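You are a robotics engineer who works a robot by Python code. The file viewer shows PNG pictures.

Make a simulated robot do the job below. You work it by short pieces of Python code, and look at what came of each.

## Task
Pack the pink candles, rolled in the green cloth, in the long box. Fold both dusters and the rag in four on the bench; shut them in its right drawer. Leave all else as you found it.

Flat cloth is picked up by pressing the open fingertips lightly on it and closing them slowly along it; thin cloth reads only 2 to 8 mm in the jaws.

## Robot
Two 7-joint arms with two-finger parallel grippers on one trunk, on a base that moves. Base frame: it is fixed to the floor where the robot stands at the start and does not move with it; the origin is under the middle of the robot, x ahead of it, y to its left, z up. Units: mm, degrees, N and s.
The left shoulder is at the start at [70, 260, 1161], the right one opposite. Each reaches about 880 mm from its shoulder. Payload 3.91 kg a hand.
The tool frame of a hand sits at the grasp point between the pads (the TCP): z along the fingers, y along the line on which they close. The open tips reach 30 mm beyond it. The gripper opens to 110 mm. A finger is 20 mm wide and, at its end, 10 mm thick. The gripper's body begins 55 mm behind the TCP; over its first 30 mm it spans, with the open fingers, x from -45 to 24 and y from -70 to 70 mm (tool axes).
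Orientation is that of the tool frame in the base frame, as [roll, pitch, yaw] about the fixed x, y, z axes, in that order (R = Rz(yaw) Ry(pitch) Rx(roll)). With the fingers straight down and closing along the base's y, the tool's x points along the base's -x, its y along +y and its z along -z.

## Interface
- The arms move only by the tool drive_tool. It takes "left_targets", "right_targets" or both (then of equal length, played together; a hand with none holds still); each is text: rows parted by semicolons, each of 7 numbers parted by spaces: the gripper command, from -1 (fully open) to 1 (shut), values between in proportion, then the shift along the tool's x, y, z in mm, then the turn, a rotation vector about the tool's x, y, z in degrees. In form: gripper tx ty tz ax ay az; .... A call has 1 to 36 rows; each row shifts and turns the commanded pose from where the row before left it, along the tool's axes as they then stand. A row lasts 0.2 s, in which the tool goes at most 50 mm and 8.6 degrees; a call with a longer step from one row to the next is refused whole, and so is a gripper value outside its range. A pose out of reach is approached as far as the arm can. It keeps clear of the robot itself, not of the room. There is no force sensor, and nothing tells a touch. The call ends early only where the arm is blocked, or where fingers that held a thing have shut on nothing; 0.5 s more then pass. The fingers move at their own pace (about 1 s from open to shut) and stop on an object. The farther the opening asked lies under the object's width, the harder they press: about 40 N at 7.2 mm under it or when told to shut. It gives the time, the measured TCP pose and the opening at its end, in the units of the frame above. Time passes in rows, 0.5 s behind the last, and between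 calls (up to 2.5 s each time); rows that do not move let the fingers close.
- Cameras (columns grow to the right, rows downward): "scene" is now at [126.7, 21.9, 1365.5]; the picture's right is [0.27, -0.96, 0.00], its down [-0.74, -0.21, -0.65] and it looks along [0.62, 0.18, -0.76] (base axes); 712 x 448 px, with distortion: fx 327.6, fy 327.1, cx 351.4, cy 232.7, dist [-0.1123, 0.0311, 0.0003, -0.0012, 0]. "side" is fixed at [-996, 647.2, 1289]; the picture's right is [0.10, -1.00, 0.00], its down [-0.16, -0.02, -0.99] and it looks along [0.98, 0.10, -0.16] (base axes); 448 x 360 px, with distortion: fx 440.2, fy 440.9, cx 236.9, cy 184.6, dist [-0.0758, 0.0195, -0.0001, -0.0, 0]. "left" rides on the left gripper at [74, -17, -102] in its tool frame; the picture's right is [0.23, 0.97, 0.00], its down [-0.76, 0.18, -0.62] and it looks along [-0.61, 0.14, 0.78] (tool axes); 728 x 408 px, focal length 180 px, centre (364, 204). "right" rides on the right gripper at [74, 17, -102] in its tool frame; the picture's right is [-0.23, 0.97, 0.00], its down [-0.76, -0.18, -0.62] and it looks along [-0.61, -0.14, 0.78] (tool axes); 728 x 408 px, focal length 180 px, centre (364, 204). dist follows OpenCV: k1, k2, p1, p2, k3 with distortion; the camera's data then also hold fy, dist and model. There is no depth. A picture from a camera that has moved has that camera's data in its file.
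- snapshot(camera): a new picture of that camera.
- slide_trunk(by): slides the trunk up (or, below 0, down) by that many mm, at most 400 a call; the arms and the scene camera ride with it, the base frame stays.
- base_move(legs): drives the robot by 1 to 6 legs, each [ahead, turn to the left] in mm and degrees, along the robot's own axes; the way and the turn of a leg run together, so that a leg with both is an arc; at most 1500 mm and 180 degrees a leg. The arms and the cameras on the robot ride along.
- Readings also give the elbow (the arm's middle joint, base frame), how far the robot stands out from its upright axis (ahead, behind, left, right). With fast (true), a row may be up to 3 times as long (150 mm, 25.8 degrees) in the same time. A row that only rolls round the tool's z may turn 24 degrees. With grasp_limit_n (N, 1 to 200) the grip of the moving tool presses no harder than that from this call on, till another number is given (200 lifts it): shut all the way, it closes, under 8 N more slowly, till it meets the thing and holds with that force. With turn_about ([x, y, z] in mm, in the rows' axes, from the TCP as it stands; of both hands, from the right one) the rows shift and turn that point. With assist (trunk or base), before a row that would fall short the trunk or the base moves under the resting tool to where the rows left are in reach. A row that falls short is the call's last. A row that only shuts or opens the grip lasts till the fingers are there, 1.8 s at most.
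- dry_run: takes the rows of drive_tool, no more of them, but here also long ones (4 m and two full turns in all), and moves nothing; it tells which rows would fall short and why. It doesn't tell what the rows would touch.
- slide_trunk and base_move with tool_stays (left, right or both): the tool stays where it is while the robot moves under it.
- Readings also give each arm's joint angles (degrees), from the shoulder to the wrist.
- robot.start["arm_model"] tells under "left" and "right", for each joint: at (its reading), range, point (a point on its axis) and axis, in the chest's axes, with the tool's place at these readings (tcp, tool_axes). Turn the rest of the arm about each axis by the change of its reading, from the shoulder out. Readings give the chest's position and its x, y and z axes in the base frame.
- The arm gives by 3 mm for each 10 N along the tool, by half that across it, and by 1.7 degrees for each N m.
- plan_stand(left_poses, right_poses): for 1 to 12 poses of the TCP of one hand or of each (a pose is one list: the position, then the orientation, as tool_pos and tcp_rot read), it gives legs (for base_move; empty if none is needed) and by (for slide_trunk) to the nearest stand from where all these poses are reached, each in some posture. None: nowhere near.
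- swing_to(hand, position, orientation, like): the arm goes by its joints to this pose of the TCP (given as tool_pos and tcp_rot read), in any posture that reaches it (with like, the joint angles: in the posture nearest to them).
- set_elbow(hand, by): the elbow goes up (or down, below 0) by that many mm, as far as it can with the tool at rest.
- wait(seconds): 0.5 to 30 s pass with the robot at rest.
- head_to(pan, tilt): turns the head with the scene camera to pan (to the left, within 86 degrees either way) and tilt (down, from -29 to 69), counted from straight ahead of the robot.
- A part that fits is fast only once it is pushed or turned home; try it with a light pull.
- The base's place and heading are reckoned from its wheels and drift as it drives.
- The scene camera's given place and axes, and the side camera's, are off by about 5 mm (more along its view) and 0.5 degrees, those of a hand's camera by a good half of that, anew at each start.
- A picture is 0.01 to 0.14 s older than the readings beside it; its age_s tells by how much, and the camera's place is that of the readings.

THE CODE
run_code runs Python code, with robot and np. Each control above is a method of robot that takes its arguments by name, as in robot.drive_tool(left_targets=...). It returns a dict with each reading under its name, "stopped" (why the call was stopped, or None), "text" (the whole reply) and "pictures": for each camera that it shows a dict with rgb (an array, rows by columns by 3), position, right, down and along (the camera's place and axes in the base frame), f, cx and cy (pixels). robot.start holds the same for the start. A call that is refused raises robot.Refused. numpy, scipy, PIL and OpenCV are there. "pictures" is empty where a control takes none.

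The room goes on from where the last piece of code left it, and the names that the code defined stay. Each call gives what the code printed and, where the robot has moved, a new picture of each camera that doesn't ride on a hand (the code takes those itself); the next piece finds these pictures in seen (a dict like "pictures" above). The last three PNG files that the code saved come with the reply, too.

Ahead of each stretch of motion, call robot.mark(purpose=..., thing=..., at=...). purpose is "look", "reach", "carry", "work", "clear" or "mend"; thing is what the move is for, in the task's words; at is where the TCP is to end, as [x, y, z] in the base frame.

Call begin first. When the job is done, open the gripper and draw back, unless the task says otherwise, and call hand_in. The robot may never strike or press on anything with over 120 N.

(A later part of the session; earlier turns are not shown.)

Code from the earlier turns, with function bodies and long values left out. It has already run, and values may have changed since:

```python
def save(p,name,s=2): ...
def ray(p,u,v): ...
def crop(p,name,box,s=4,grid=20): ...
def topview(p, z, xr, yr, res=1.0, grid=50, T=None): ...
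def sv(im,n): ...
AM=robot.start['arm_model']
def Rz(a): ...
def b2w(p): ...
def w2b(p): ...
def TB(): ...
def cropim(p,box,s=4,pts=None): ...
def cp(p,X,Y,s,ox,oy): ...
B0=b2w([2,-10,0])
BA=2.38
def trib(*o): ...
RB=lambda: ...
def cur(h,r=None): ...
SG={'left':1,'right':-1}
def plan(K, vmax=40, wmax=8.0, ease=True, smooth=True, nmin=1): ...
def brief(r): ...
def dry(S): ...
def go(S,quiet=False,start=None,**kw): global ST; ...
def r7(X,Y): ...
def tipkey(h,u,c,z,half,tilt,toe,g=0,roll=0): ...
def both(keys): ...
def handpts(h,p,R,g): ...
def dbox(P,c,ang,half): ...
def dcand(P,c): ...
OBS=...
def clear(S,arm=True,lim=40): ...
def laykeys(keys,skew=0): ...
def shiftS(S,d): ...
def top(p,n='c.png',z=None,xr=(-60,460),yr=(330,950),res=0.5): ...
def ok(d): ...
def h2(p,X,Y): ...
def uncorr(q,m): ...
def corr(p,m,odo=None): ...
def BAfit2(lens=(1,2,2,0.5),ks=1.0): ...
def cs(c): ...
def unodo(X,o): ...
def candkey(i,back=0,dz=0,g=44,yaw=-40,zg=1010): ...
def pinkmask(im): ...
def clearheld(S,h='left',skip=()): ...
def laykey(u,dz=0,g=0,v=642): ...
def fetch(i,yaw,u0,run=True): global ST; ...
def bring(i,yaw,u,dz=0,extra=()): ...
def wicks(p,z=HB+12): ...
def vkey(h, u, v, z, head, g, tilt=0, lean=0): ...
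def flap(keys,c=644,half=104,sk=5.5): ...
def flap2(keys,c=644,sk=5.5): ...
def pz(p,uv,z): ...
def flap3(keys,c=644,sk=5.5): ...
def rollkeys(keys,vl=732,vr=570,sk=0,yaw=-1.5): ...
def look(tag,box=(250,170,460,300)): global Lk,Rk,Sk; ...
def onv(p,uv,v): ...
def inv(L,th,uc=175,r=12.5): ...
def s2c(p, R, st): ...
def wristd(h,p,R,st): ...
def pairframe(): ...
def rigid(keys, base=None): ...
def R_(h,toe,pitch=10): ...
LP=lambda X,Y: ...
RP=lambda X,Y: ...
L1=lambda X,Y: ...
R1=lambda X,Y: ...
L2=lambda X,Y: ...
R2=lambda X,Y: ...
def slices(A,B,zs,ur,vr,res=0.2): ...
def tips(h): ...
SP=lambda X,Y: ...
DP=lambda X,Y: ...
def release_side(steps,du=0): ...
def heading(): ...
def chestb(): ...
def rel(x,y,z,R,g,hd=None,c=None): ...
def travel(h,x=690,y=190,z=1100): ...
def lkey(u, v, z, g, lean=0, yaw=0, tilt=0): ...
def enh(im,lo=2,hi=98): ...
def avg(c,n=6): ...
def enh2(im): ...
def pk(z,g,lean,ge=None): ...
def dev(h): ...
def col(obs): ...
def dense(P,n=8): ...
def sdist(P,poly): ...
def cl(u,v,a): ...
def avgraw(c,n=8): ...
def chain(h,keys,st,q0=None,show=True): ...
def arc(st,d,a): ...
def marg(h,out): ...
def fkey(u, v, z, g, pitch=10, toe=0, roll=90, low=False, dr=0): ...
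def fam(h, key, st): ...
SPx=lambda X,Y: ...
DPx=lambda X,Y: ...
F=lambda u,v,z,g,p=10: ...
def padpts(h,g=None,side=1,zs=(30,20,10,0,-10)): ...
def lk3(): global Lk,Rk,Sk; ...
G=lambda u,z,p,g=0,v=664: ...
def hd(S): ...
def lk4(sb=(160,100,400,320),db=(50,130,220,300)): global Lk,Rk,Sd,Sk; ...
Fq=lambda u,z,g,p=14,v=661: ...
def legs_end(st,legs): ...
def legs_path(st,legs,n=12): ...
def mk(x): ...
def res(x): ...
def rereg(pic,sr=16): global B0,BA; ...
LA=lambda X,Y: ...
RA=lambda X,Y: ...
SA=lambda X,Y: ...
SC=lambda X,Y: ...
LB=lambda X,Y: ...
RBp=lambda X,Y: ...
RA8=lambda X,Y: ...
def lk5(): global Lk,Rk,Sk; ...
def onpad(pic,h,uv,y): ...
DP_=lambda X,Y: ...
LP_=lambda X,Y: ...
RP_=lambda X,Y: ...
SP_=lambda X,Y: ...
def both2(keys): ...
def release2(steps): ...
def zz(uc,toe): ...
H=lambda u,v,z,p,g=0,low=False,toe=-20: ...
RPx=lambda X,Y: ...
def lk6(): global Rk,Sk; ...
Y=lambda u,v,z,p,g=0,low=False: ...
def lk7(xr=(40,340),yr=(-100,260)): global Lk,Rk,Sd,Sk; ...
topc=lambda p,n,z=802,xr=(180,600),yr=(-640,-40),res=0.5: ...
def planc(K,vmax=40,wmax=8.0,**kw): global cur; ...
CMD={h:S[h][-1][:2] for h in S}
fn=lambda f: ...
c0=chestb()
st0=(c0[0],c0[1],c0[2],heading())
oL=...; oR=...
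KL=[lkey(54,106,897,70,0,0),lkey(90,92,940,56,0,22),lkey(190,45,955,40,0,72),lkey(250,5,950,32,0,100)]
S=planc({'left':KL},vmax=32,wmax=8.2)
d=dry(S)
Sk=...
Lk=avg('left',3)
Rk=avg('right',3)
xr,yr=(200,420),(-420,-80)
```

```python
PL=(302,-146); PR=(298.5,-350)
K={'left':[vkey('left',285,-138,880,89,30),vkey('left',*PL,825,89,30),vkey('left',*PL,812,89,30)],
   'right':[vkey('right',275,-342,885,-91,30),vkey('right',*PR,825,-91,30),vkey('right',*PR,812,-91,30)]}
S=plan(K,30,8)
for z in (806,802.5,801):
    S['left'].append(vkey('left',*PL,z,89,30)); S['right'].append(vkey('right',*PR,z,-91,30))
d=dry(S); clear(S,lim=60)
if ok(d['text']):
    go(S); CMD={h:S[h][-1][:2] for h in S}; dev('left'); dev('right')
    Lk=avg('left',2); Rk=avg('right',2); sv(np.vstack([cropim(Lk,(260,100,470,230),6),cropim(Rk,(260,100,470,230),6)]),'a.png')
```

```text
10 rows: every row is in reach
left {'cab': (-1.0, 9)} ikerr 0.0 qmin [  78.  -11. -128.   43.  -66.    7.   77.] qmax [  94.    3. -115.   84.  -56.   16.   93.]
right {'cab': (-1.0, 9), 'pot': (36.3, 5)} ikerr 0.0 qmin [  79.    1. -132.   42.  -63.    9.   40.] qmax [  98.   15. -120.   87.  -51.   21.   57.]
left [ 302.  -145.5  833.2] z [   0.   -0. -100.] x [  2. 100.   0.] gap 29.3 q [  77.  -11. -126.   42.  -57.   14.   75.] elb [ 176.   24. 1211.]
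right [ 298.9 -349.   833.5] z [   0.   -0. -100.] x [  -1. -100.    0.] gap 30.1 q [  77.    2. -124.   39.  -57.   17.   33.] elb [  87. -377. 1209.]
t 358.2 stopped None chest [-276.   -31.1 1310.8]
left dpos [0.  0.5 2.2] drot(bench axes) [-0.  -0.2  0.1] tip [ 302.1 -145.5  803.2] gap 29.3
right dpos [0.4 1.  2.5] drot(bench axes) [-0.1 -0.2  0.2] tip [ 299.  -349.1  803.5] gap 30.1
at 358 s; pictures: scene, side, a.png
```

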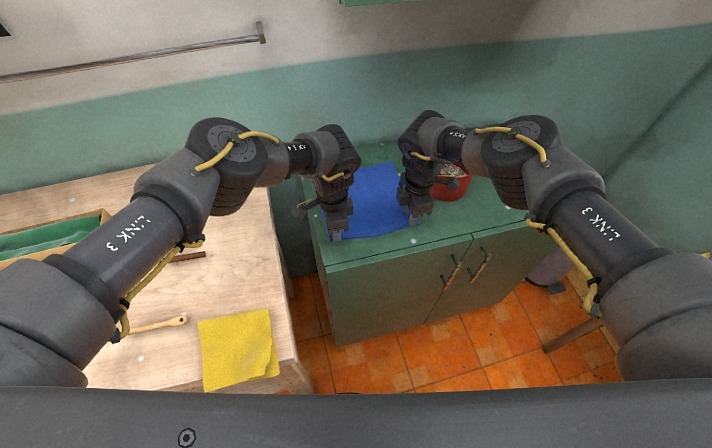

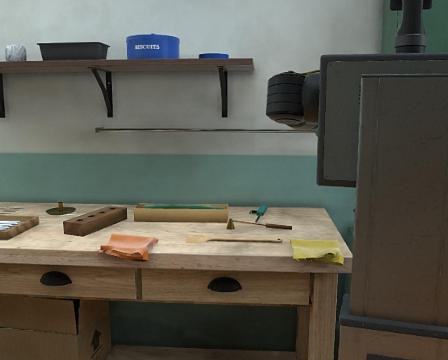

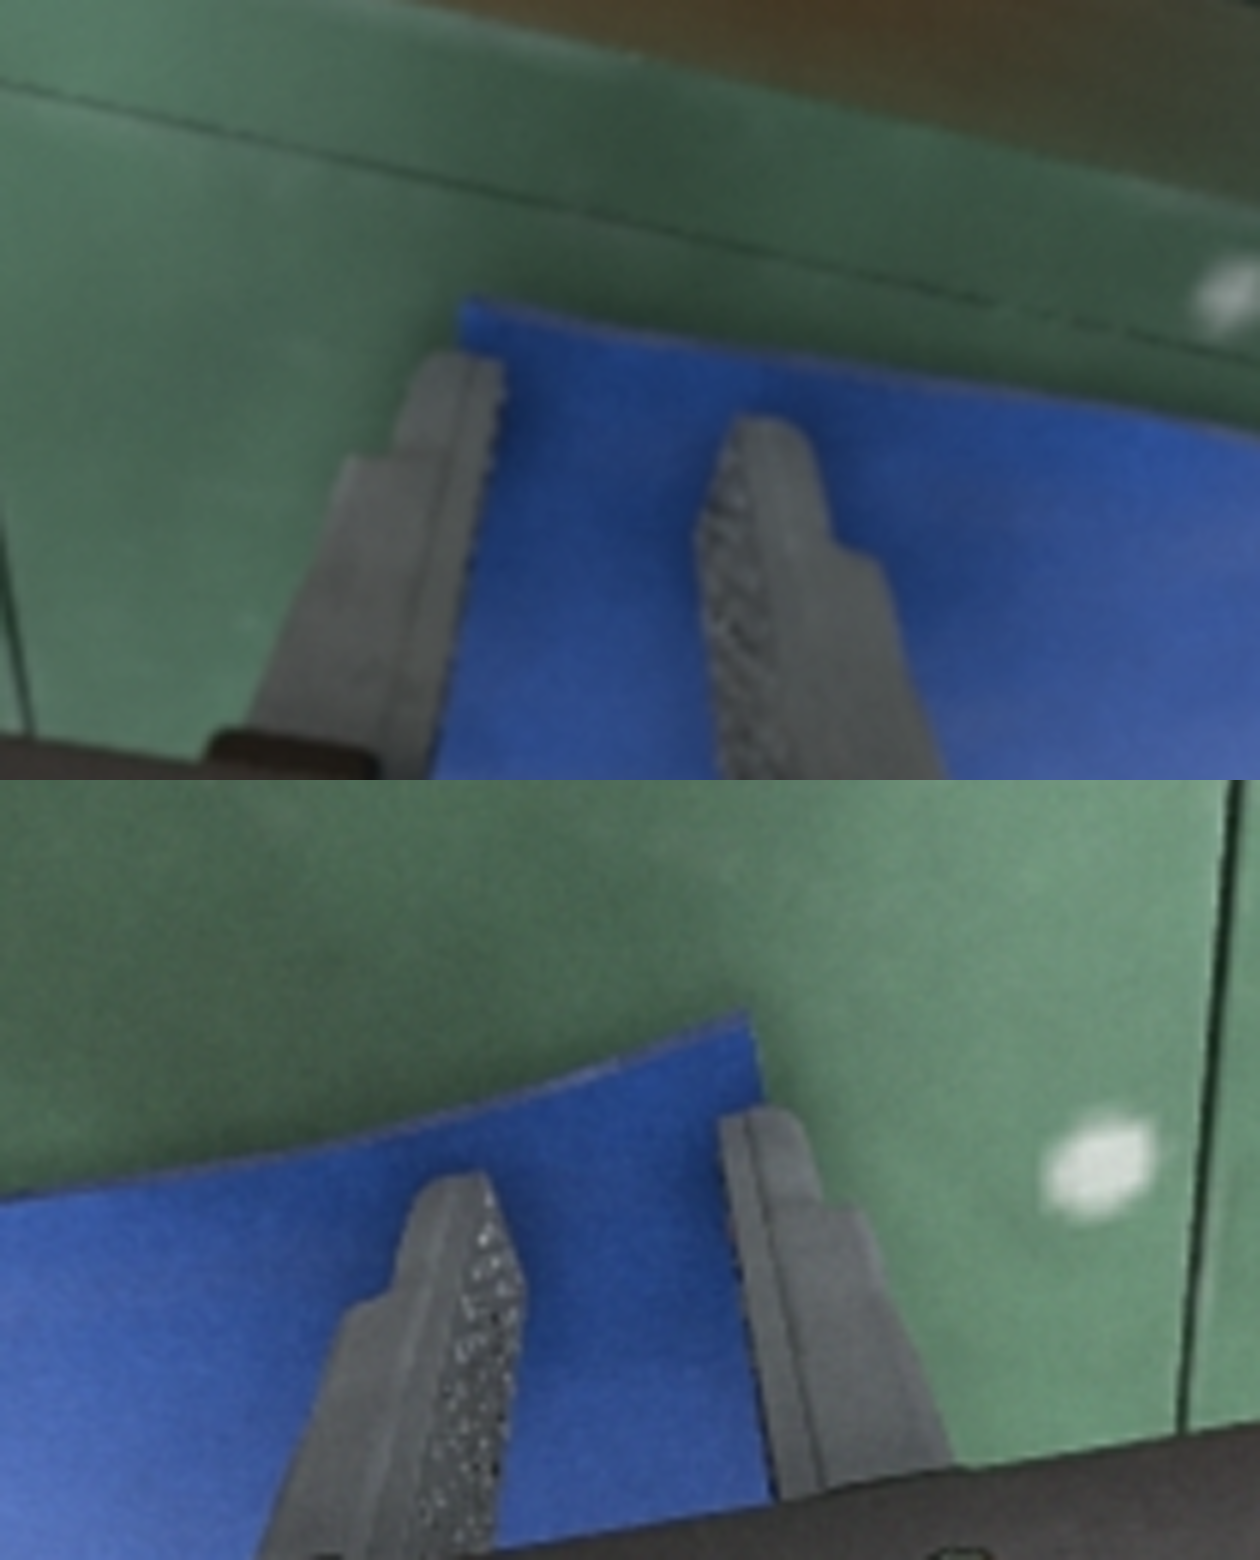

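```python
gs=[26,21,16,12,6,0,0]
S={'left':[vkey('left',*PL,801,89,g) for g in gs],'right':[vkey('right',*PR,801,-91,g) for g in gs]}
go(S,start=CMD,grasp_limit_n=200); CMD={h:S[h][-1][:2] for h in S}; dev('left'); dev('right')
Lk=avg('left',2); Rk=avg('right',2); sv(np.vstack([cropim(Lk,(260,100,470,230),6),cropim(Rk,(260,100,470,230),6)]),'a.png')
```

```text
left [ 301.9 -146.2  833.1] z [   0.    0. -100.] x [  1. 100.   0.] gap 5.5 q [  77.  -11. -126.   42.  -58.   14.   74.] elb [ 174.   22. 1210.]
right [ 299.  -348.8  833.5] z [   1.    0. -100.] x [  -2. -100.   -0.] gap 3.7 q [  77.    2. -124.   40.  -57.   16.   33.] elb [  87. -379. 1210.]
t 366.4 stopped None chest [-276.   -31.1 1310.7]
left dpos [-0.1 -0.2  2.1] drot(bench axes) [ 0.1 -0.1  0.2] tip [ 302.  -146.1  803.1] gap 5.5
right dpos [0.5 1.2 2.5] drot(bench axes) [ 0.1 -0.4  0.1] tip [ 299.2 -348.8  803.5] gap 3.7
at 366 s; pictures: scene, side, a.png
```

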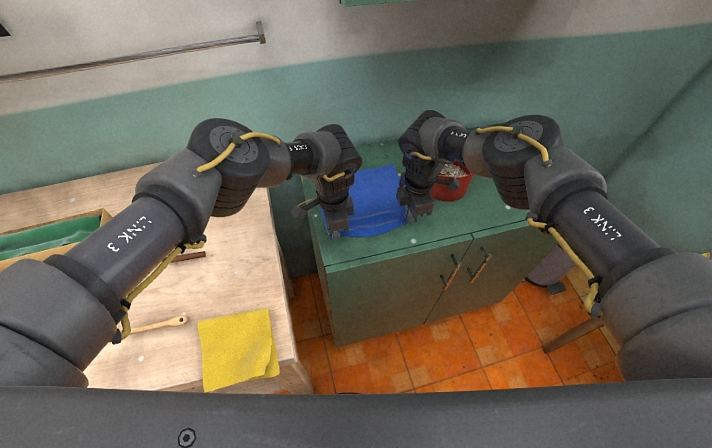

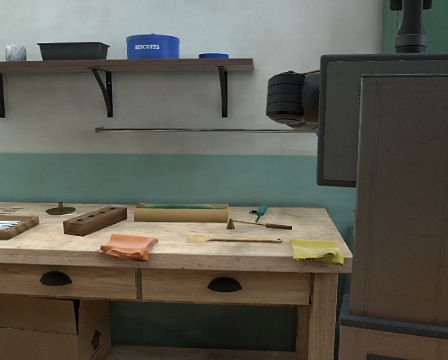

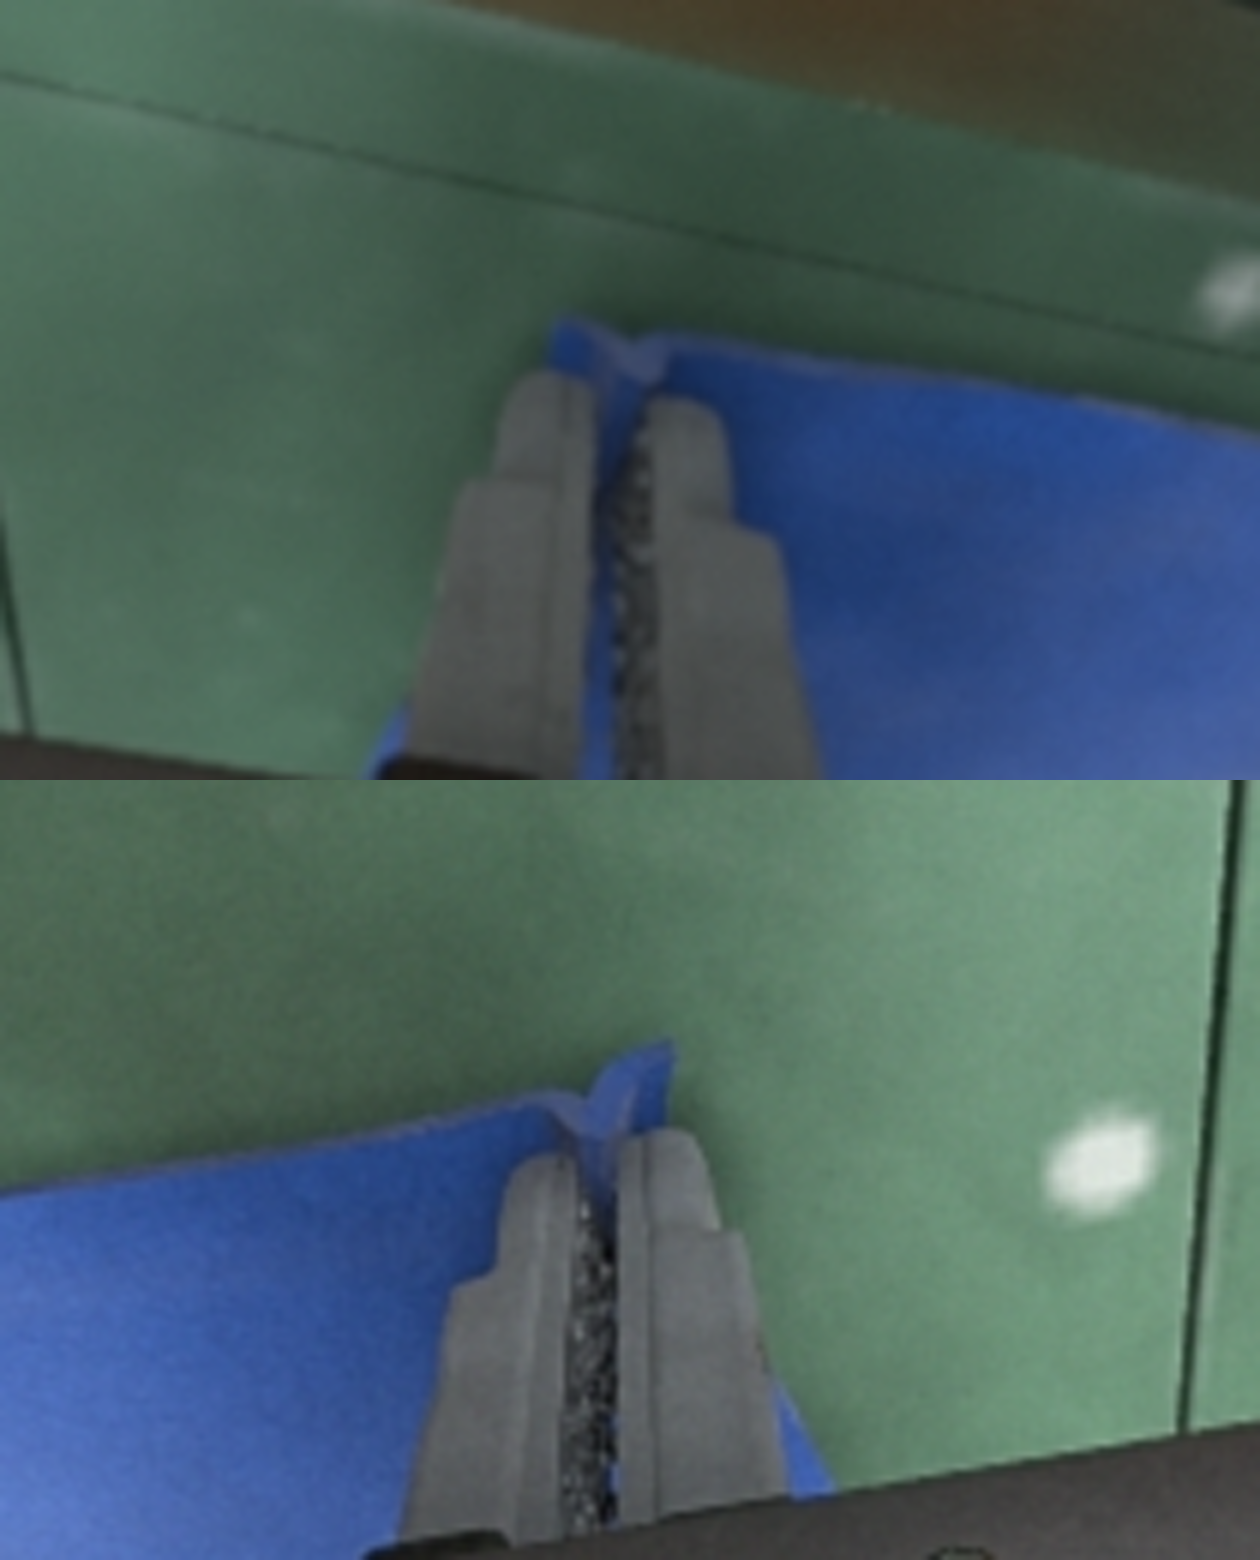

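```python
def pair(u,v,z,psi=0,tilt=0,lean=0,g=0,half=101.5,du=0,dz=0):
    out={}
    for h in SG:
        p,R,_=vkey(h,SG[h]*du/2,SG[h]*half,z+SG[h]*dz/2,SG[h]*90,g,tilt,lean)
        out[h]=(Rz(psi)@p+np.array([u,v,0.]),Rz(psi)@R,g)
    return out
def pairs(keys): 
    ks=[pair(*k) if not isinstance(k,dict) else pair(**k) for k in keys]; return {h:[k[h] for k in ks] for h in SG}
c0=chestb(); h0=heading(); print(c0,h0)
TURN=21
m=Rz(-TURN)@(np.array([298,100,0.])-[c0[0],c0[1],0])+[c0[0],c0[1],0]; print(m)
K=pairs([(301,-248,830,-1,0,0),(312,-246,920,-2,4,1),(318,-225,1030,-6,11,3),(314,-180,1110,-13,17,5),(m[0],m[1],1135,-TURN,20,6)])
S=planc(K,34,6); d=dry(S); clear(S,lim=80)
st=(c0[0],c0[1],c0[2],h0+TURN)
K2=pairs([(298,100,1135,0,20,6),(298,100,1095,0,20,6),(345,100,1050,0,20,6),(420,100,975,0,20,5),(385,100,962,0,14,4),(345,100,925,0,6,2),(322,100,884,0,0,0)])
for h in SG:
    o=chain(h,S[h],(c0[0],c0[1],c0[2],h0),show=False); print(marg(h,o))
    o=chain(h,K2[h],st,q0=o[-1][0]); print(marg(h,o))
```

```text
[-276.   -31.1 1310.7] -14.21391541912312
[ 306.8 -114.4    0. ]
13 rows: every row is in reach
left {'bench': (78.8, 0), 'cab': (17.9, 0), 'upper': (60.3, 4)} ikerr 0.0 qmin [  79.  -10. -124.   45.  -67.    3.   69.] qmax [ 115.   28. -109.  103.  -59.   14.   85.]
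right {'cab': (17.9, 0), 'upper': (51.1, 4), 'pot': (36.1, 0)} ikerr 0.0 qmin [  79.    3. -123.   42.  -72.    1.   34.] qmax [ 113.   18. -103.   99.  -58.   16.   97.]
(13, np.float64(0.0))
[ 298.  202. 1135.] q [ 115.   28. -109.  103.  -65.    3.   69.] err 0.0 0.0 elb [  63.  423. 1448.] wr [ 223.  225. 1341.] wr_c [526. 195.  30.]
[ 298.  202. 1095.] q [ 111.   28. -111.  104.  -62.   -1.   69.] err 0.0 0.0 elb [  72.  424. 1424.] wr [ 223.  225. 1301.] wr_c [526. 195. -10.]
[ 345.  202. 1050.] q [ 105.   24. -114.   91.  -57.   -1.   61.] err 0.0 0.0 elb [  94.  401. 1391.] wr [ 270.  225. 1256.] wr_c [572. 189. -55.]
[420. 202. 975.] q [  96.   13. -119.   65.  -49.    5.   49.] err 0.0 0.0 elb [ 127.  339. 1332.] wr [ 345.  221. 1181.] wr_c [ 646.  177. -130.]
[385. 202. 962.] q [  96.   13. -120.   68.  -53.    7.   51.] err 0.0 0.0 elb [ 127.  341. 1333.] wr [ 332.  217. 1175.] wr_c [ 633.  174. -136.]
[345. 201. 925.] q [  93.   12. -121.   67.  -57.   11.   53.] err 0.0 0.0 elb [ 130.  329. 1315.] wr [ 322.  209. 1144.] wr_c [ 622.  168. -167.]
[322. 202. 884.] q [  89.    8. -124.   61.  -59.   15.   51.] err 0.0 0.0 elb [ 135.  306. 1287.] wr [ 322.  202. 1104.] wr_c [ 621.  160. -207.]
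(19, np.float64(0.0))
(12, np.float64(0.0))
[ 298.   -1. 1135.] q [ 114.    8. -104.   99.  -72.    1.   97.] err 0.0 0.0 elb [ 175. -262. 1455.] wr [ 223.  -24. 1341.] wr_c [497. -52.  30.]
[ 298.   -1. 1095.] q [ 110.    8. -107.   99.  -70.   -4.   97.] err 0.0 0.0 elb [ 184. -259. 1430.] wr [ 223.  -24. 1301.] wr_c [497. -52. -10.]
[ 345.   -1. 1050.] q [ 104.    6. -111.   88.  -64.   -5.   88.] err 0.0 0.0 elb [ 193. -251. 1394.] wr [ 270.  -24. 1256.] wr_c [543. -58. -55.]
[420.  -1. 975.] q [  96.    0. -119.   63.  -55.    0.   73.] err 0.0 0.0 elb [ 196. -210. 1333.] wr [ 345.  -21. 1181.] wr_c [ 618.  -63. -130.]
[385.  -1. 962.] q [  95.    0. -118.   65.  -58.    4.   75.] err 0.0 0.0 elb [ 196. -210. 1330.] wr [ 332.  -17. 1175.] wr_c [ 605.  -58. -136.]
[345.  -1. 925.] q [  92.   -2. -119.   63.  -61.    9.   75.] err 0.0 0.0 elb [ 194. -196. 1307.] wr [ 322.   -9. 1144.] wr_c [ 596.  -49. -167.]
[322.  -2. 884.] q [  87.   -6. -121.   55.  -62.   15.   72.] err 0.0 0.0 elb [ 186. -173. 1276.] wr [ 322.   -1. 1104.] wr_c [ 597.  -41. -207.]
(12, np.float64(0.0))
at 366 s; pictures: scene, side
```

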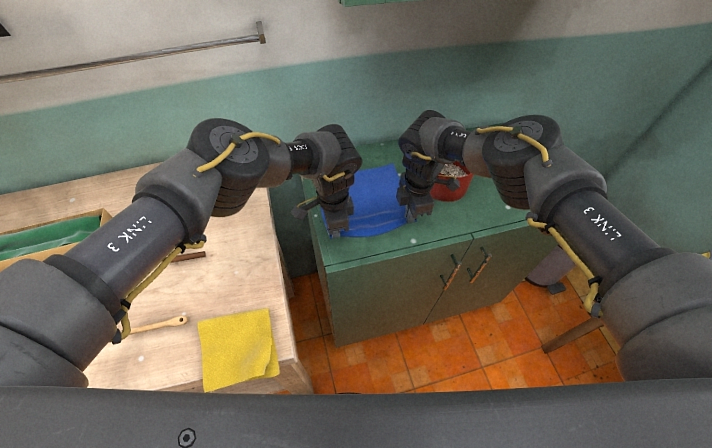

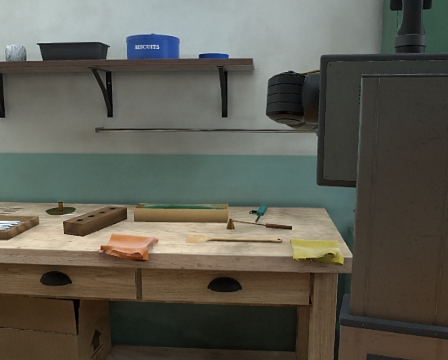

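```python
robot.mark(purpose='carry',thing='blue rag',at=b2w([290,202,1160]).tolist())
go(S,start=CMD); CMD={h:S[h][-1][:2] for h in S}
Lk=avg('left',2); Rk=avg('right',2); Sk=avg('scene',3)
sv(np.vstack([cropim(Lk,(100,0,600,250),3),cropim(Rk,(130,0,630,250),3)]),'a.png'); crop(Sk,'b.png',(180,40,460,280),5,20)
```

```text
left [ 334.9  -12.2 1162.9] z [ 28. -22. -93.] x [ 39.  92. -10.] gap 3.3 q [ 114.   28. -107.  104.  -66.    2.   69.] elb [ 206.  275. 1440.]
right [ 260.3 -207.9 1163.4] z [ 35.  -3. -94.] x [-32. -94. -10.] gap 3.5 q [ 116.    7. -108.   99.  -68.    3.   98.] elb [  59. -402. 1469.]
t 369.5 stopped None chest [-274.7  -31.7 1309.5]
at 370 s; pictures: scene, side, a.png, b.png
```

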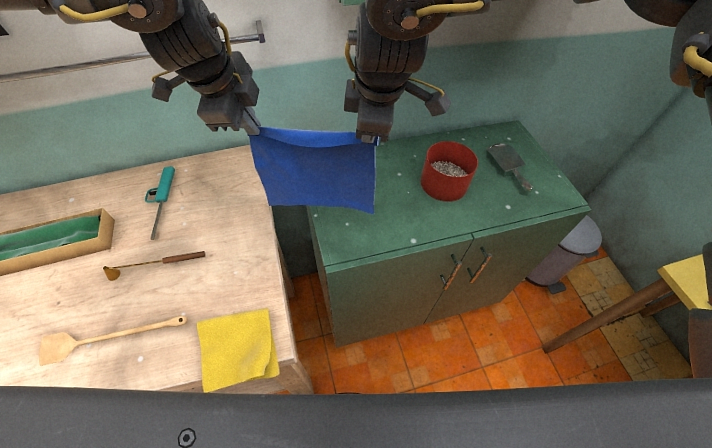

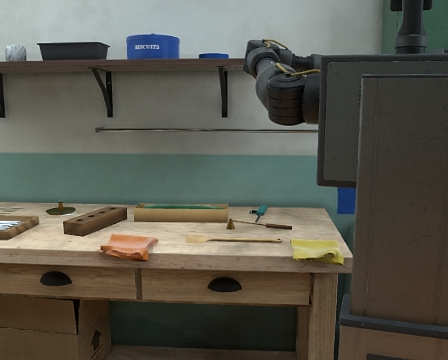

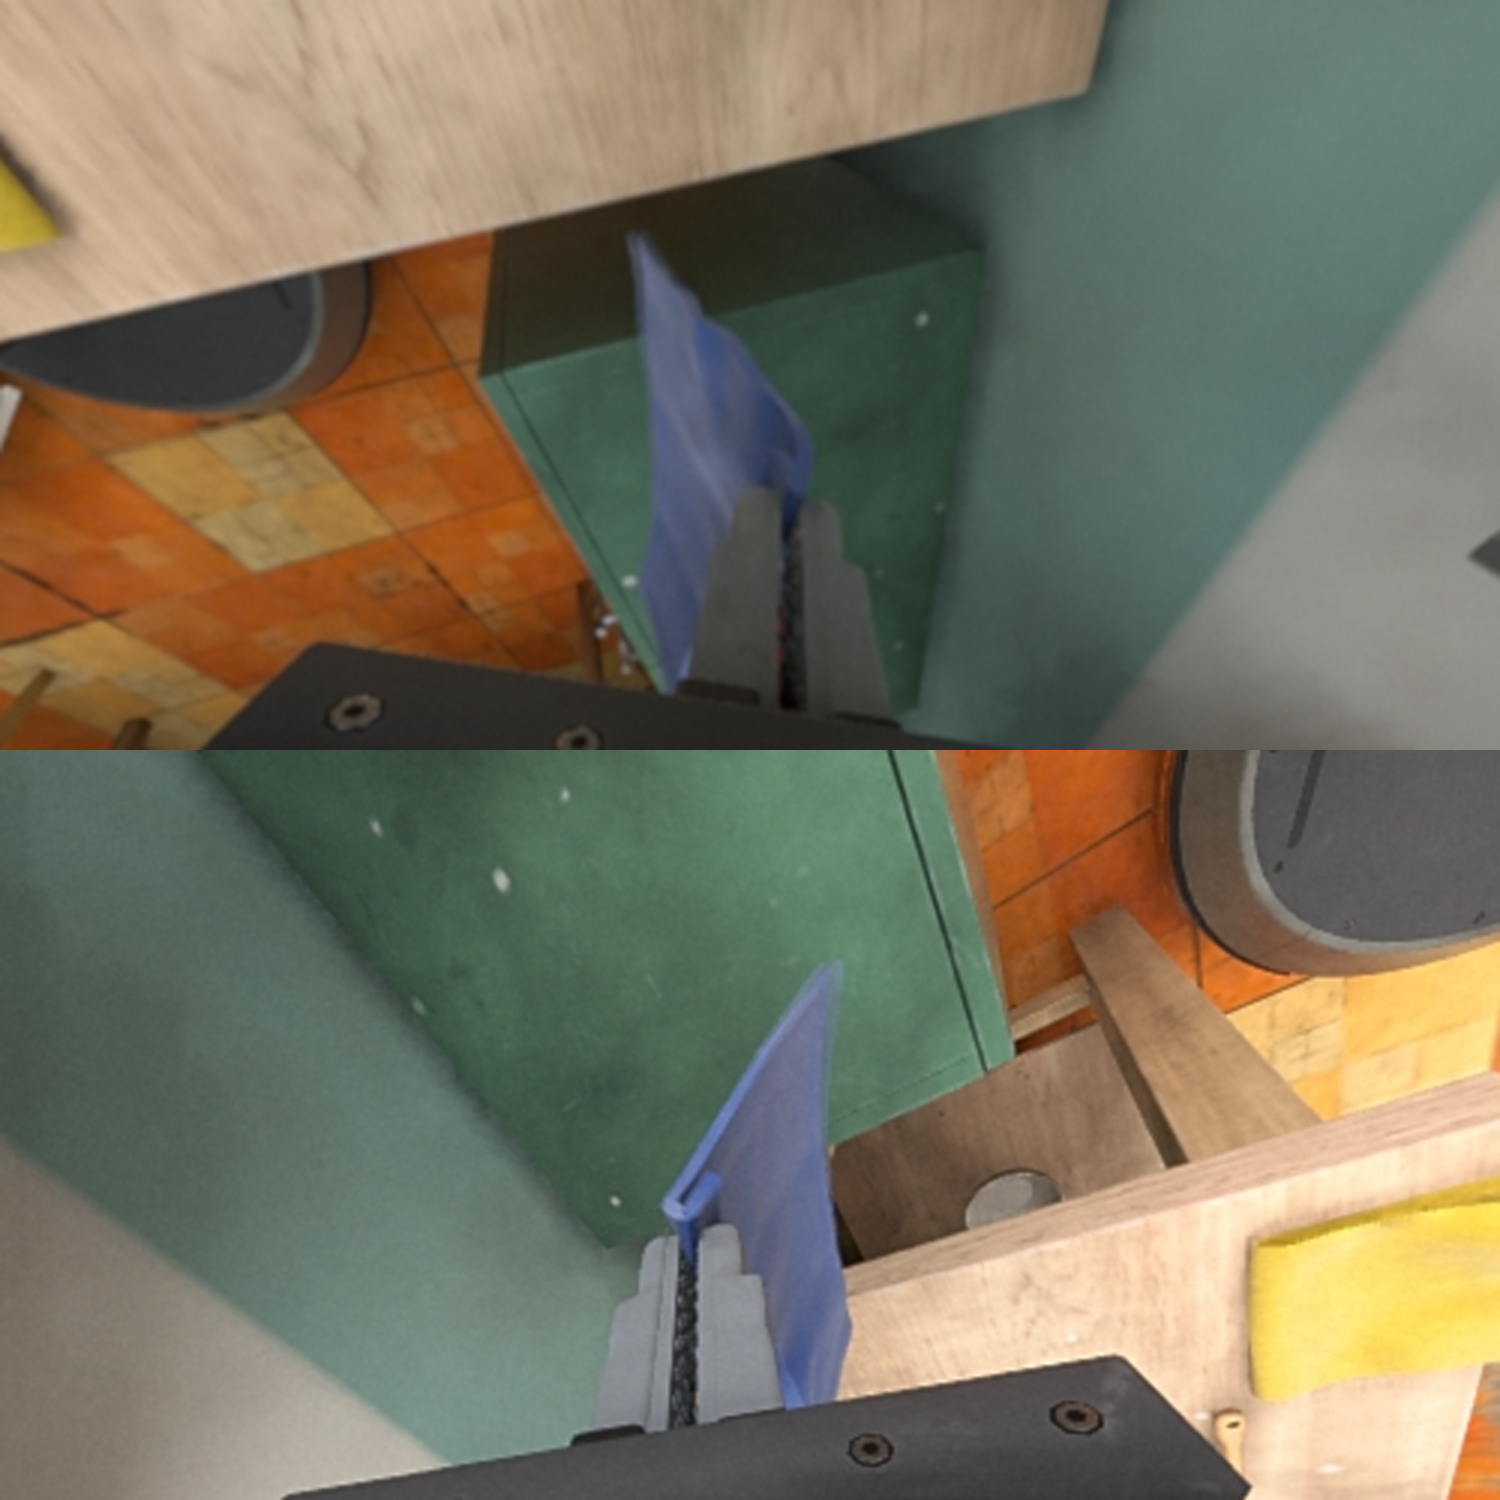

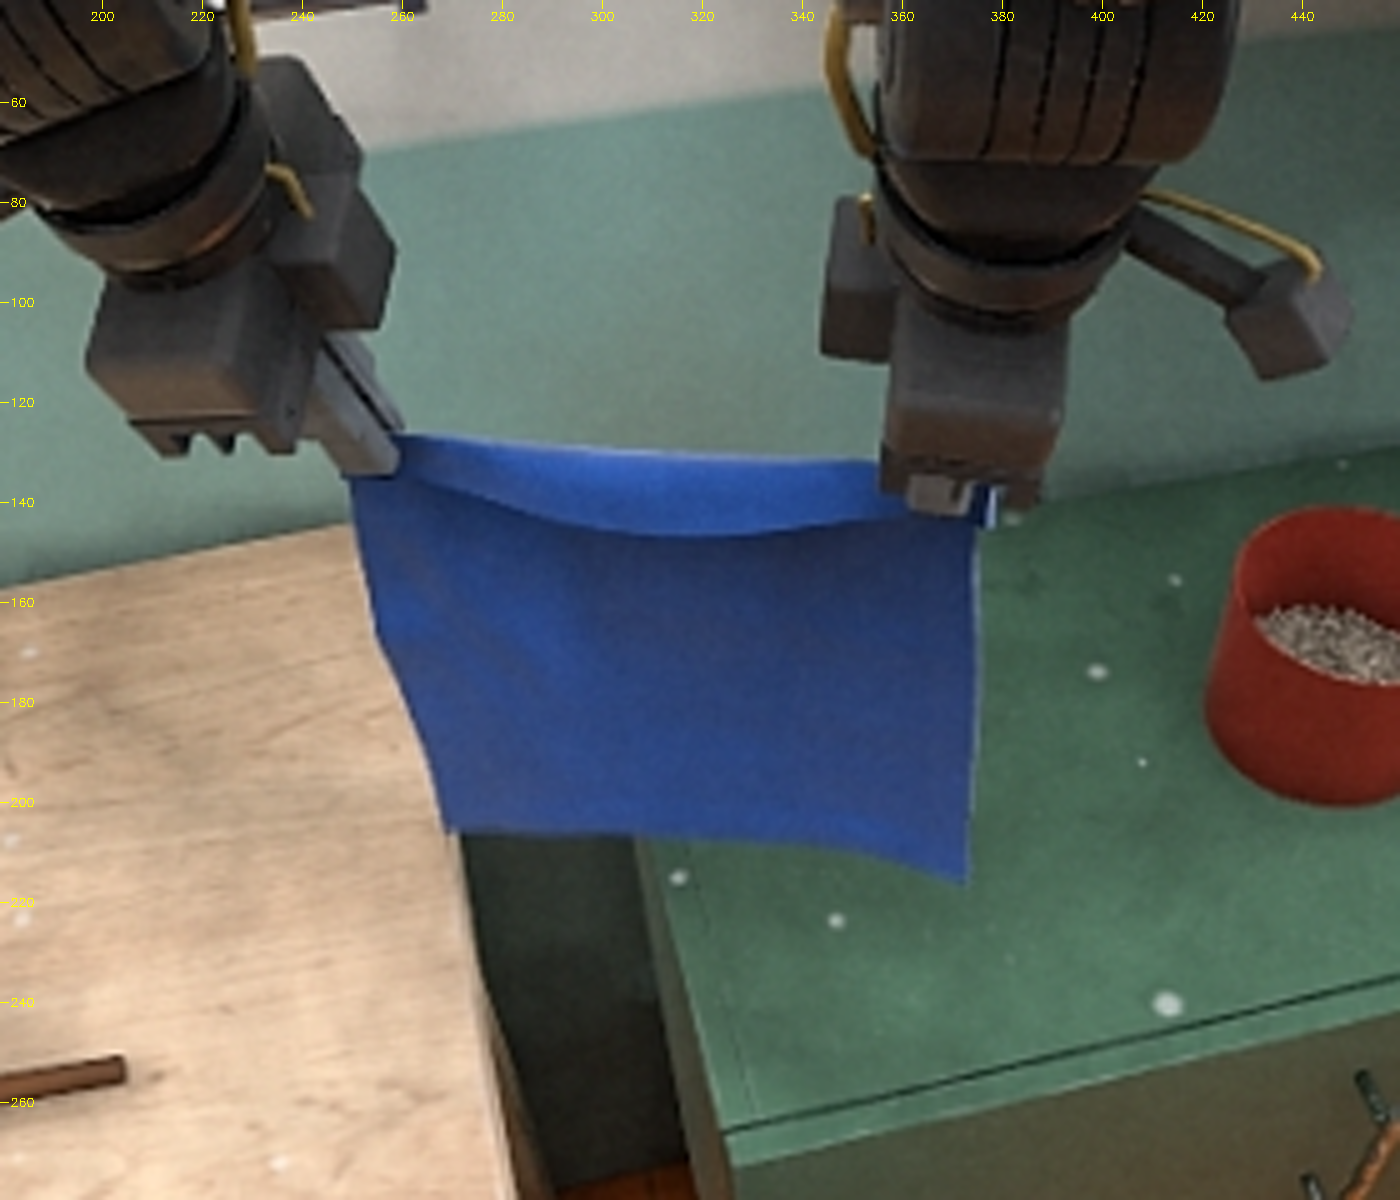

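```python
CW={h:(b2w(CMD[h][0]),RB()@CMD[h][1]) for h in SG}
ST=robot.base_move(legs=[[0,TURN]]); brief(ST); print(heading())
Sk=avg('scene',5); rereg(Sk,8)
Lk=avg('left',2); Rk=avg('right',2); Sd=avg('side',3)
print(tips('left'),tips('right'))
sv(np.vstack([cropim(Lk,(100,0,600,250),3),cropim(Rk,(130,0,630,250),3)]),'a.png'); crop(Sk,'b.png',(180,40,460,280),5,20); crop(Sd,'c.png',(240,110,370,270),6,10)
```

```text
left [ 286.6  207.7 1162.6] z [ 34. -11. -93.] x [  3.  99. -10.] gap 3.3 q [ 114.   28. -107.  104.  -66.    2.   68.] elb [  63.  428. 1440.]
right [ 287.8   -1.8 1162.6] z [ 34.  11. -93.] x [  4. -99. -10.] gap 3.5 q [ 116.    7. -108.  100.  -68.    3.   98.] elb [ 171. -256. 1468.]
t 374.2 stopped None chest [-274.6  -31.6 1309.5]
7.060666395006375
scene 132 [0.1 0.2] [0.3 0.6]
fit [0.3 0.1 0. ] 0.27
scene 131 [ 0. -0.] [0.2 0.5]
[192.1 434.1   0. ] 2.3807675359601514 [-275.   -31.5 1309.5] 7.023156889725983
[ 296.6  204.3 1134.6] [ 297.6    1.1 1134.6]
at 376 s; pictures: scene, side, a.png, b.png, c.png
```

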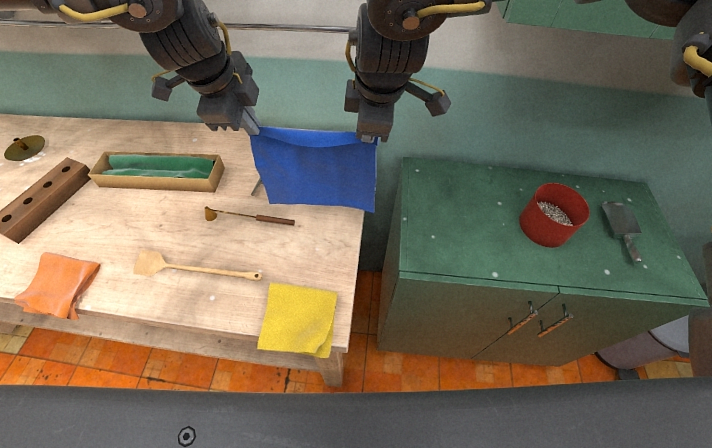

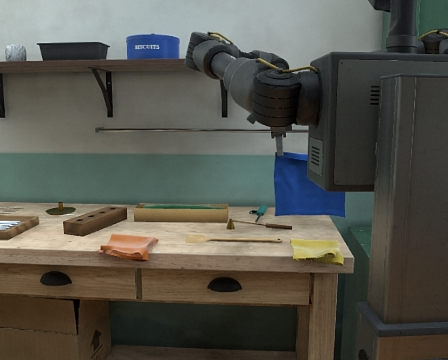

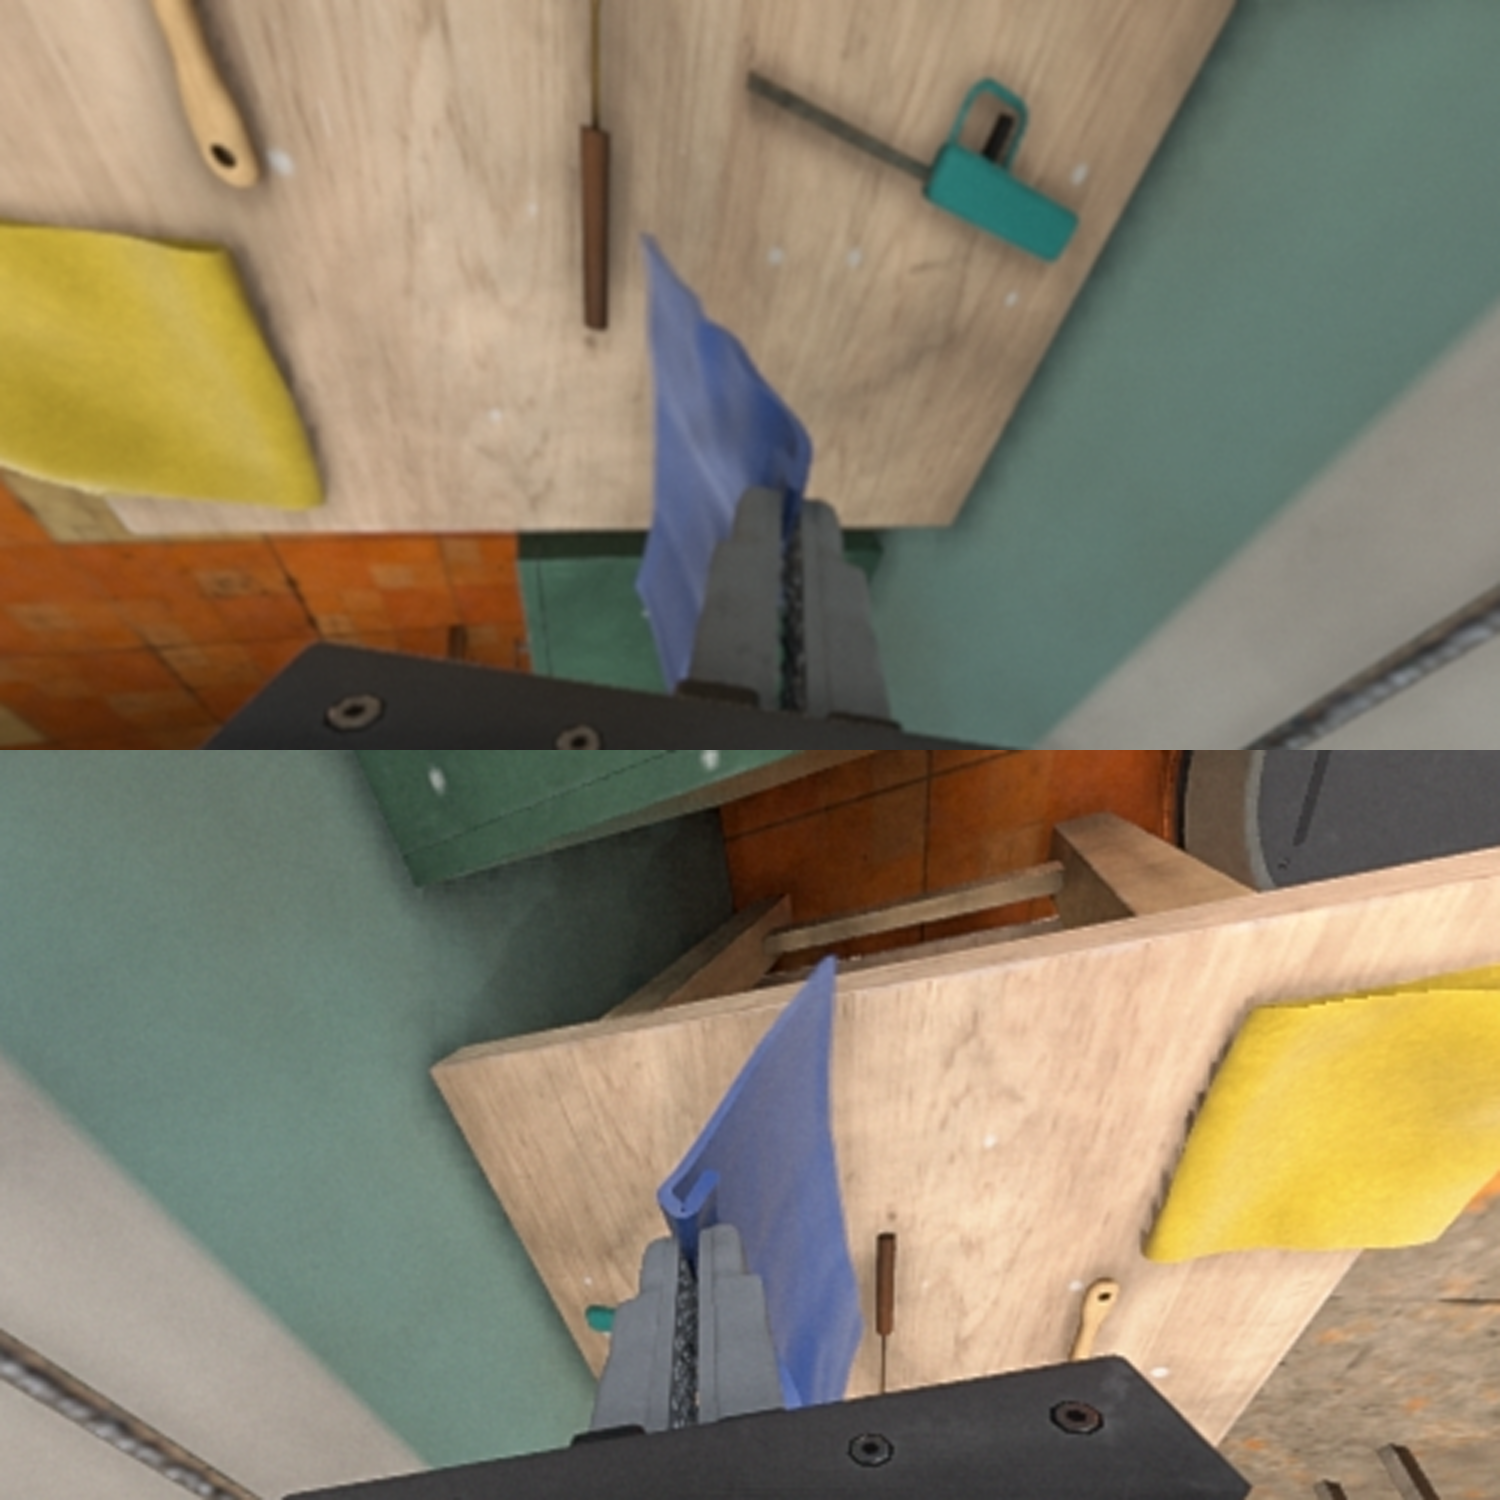

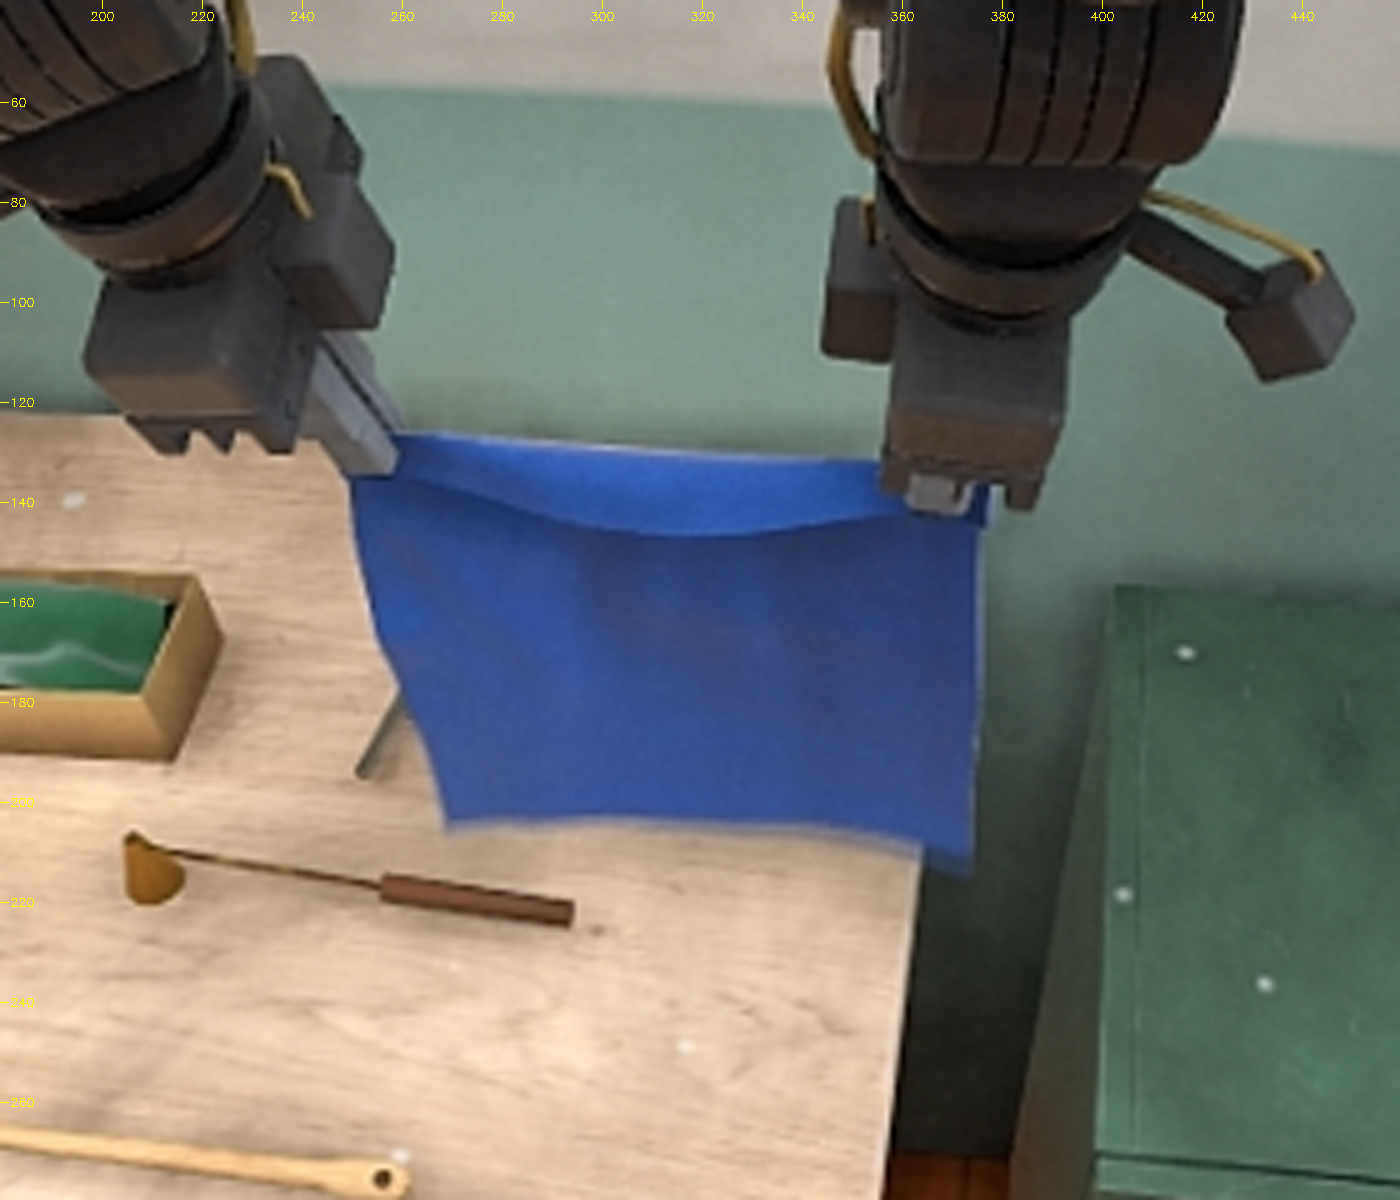

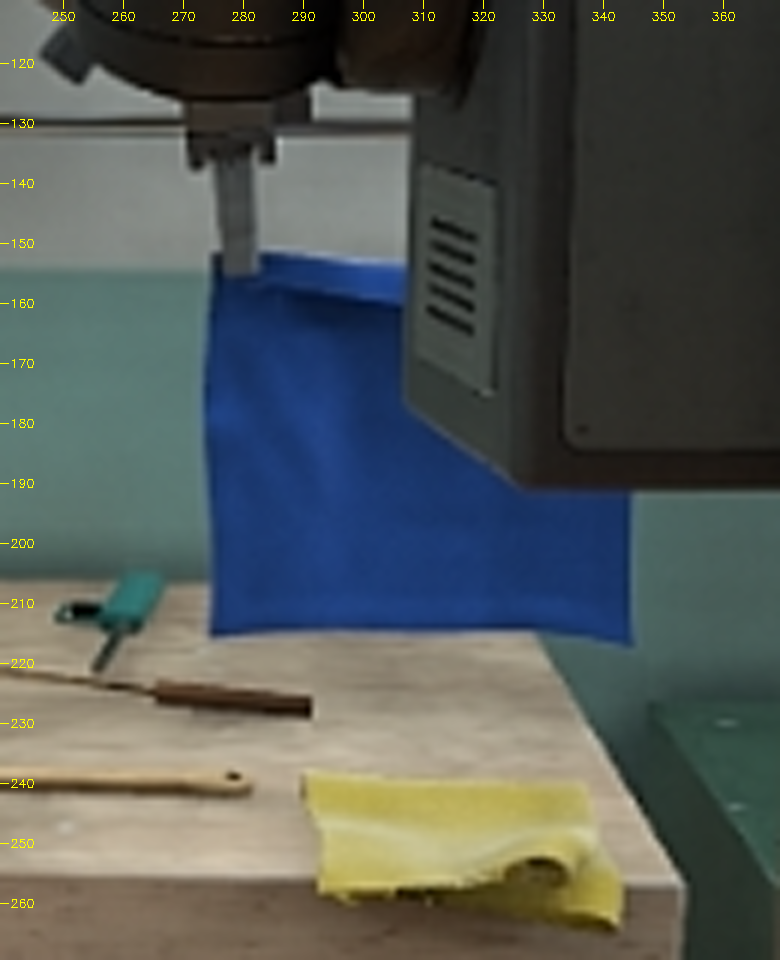

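```python
print('hemL',trib((Sk,*cp(Sk,446,830,5,180,40)),(Lk,*cp(Lk,647,235,3,100,0)),(Sd,*cp(Sd,211,635,6,240,110))))
print('hemR',trib((Sk,*cp(Sk,970,872,5,180,40)),(Rk,*cp(Rk,832,957-750,3,130,0)),(Sd,*cp(Sd,632,645,6,240,110))))
print('snuffer end',trib((Sk,*cp(Sk,573,912,5,180,40)),(Lk,*cp(Lk,596,328,3,100,0)),(Rk,*cp(Rk,886,1236-750,3,130,0))))
print('snuffer l',trib((Sk,*cp(Sk,380,887,5,180,40)),(Lk,*cp(Lk,595,128,3,100,0))))
print('flap mid',trib((Sk,*cp(Sk,560,515,5,180,40)),(Sd,*cp(Sd,400,303,6,240,110))))
for X,Yv in ((700,535),(700,453)):
    o,w=ray(Sk,*cp(Sk,X,Yv,5,180,40)); o=w2b(o); w=RB().T@w
    print([ (o+w*(u-o[0])/w[0]).round() for u in (270,280,290,300)])
```

```text
hemL (array([287. , 216.1, 922.2]), [3.0, 2.6, 3.8])
hemR (array([291.6, -24.2, 920.1]), [1.9, 3.1, 3.0])
snuffer end (array([268.2, 159.4, 889.9]), [0.6, 1.1, 1.6])
snuffer l (array([267.2, 250.6, 896.5]), [0.4, 0.4])
flap mid (array([ 271.3,  122.1, 1121.8]), [10.8, 10.8])
[array([ 270.,   81., 1125.]), array([ 280.,   84., 1116.]), array([ 290.,   86., 1107.]), array([ 300.,   88., 1098.])]
[array([ 270.,   79., 1161.]), array([ 280.,   81., 1153.]), array([ 290.,   83., 1145.]), array([ 300.,   86., 1136.])]
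at 376 s; pictures: none, as the robot has not moved
```

```python
K=pairs([(305,103,1115,0,20,6),(310,103,1096,0,20,6),(324,103,1080,0,20,6),(358,103,1049,0,20,6),(400,102.5,1008,0,20,5),(430,102,976,0,20,5)])
S=plan(K,16,5); d=dry(S); clear(S,lim=70)
def lk8(xr=(230,520),yr=(-80,300)):
    global Lk,Rk,Sk,Sd
    Lk=avg('left',2); Rk=avg('right',2); Sk=avg('scene',3); Sd=avg('side',3)
    sv(np.vstack([cropim(Lk,(100,0,600,250),3),cropim(Rk,(130,0,630,250),3)]),'a.png'); top(Sk,'b.png',z=881,xr=xr,yr=yr,res=0.35); crop(Sd,'c.png',(240,150,370,260),8,10)
if ok(d['text']):
    robot.mark(purpose='work',thing='blue rag (first fold)',at=b2w([338,204,915]).tolist())
    go(S); CMD={h:S[h][-1][:2] for h in S}; lk8()
```

```text
15 rows: every row is in reach
left {} ikerr 0.0 qmin [  94.   12. -117.   60.  -66.   -1.   46.] qmax [ 113.   28. -107.  103.  -51.    6.   68.]
right {} ikerr 0.0 qmin [  97.   -1. -122.   60.  -68.   -2.   73.] qmax [ 115.    7. -109.   99.  -53.    4.   98.]
left [ 419.5  206.6 1004. ] z [ 34.  -9. -94.] x [  3. 100.  -9.] gap 3.3 q [  94.   12. -116.   60.  -52.    5.   45.] elb [ 128.  335. 1322.]
right [ 418.8   -1.8 1004.2] z [ 34.   9. -94.] x [   3. -100.   -8.] gap 3.5 q [  96.   -1. -121.   61.  -54.    3.   72.] elb [ 197. -203. 1335.]
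t 380.6 stopped None chest [-275.2  -31.  1309.7]
at 381 s; pictures: scene, side, a.png, b.png, c.png
```

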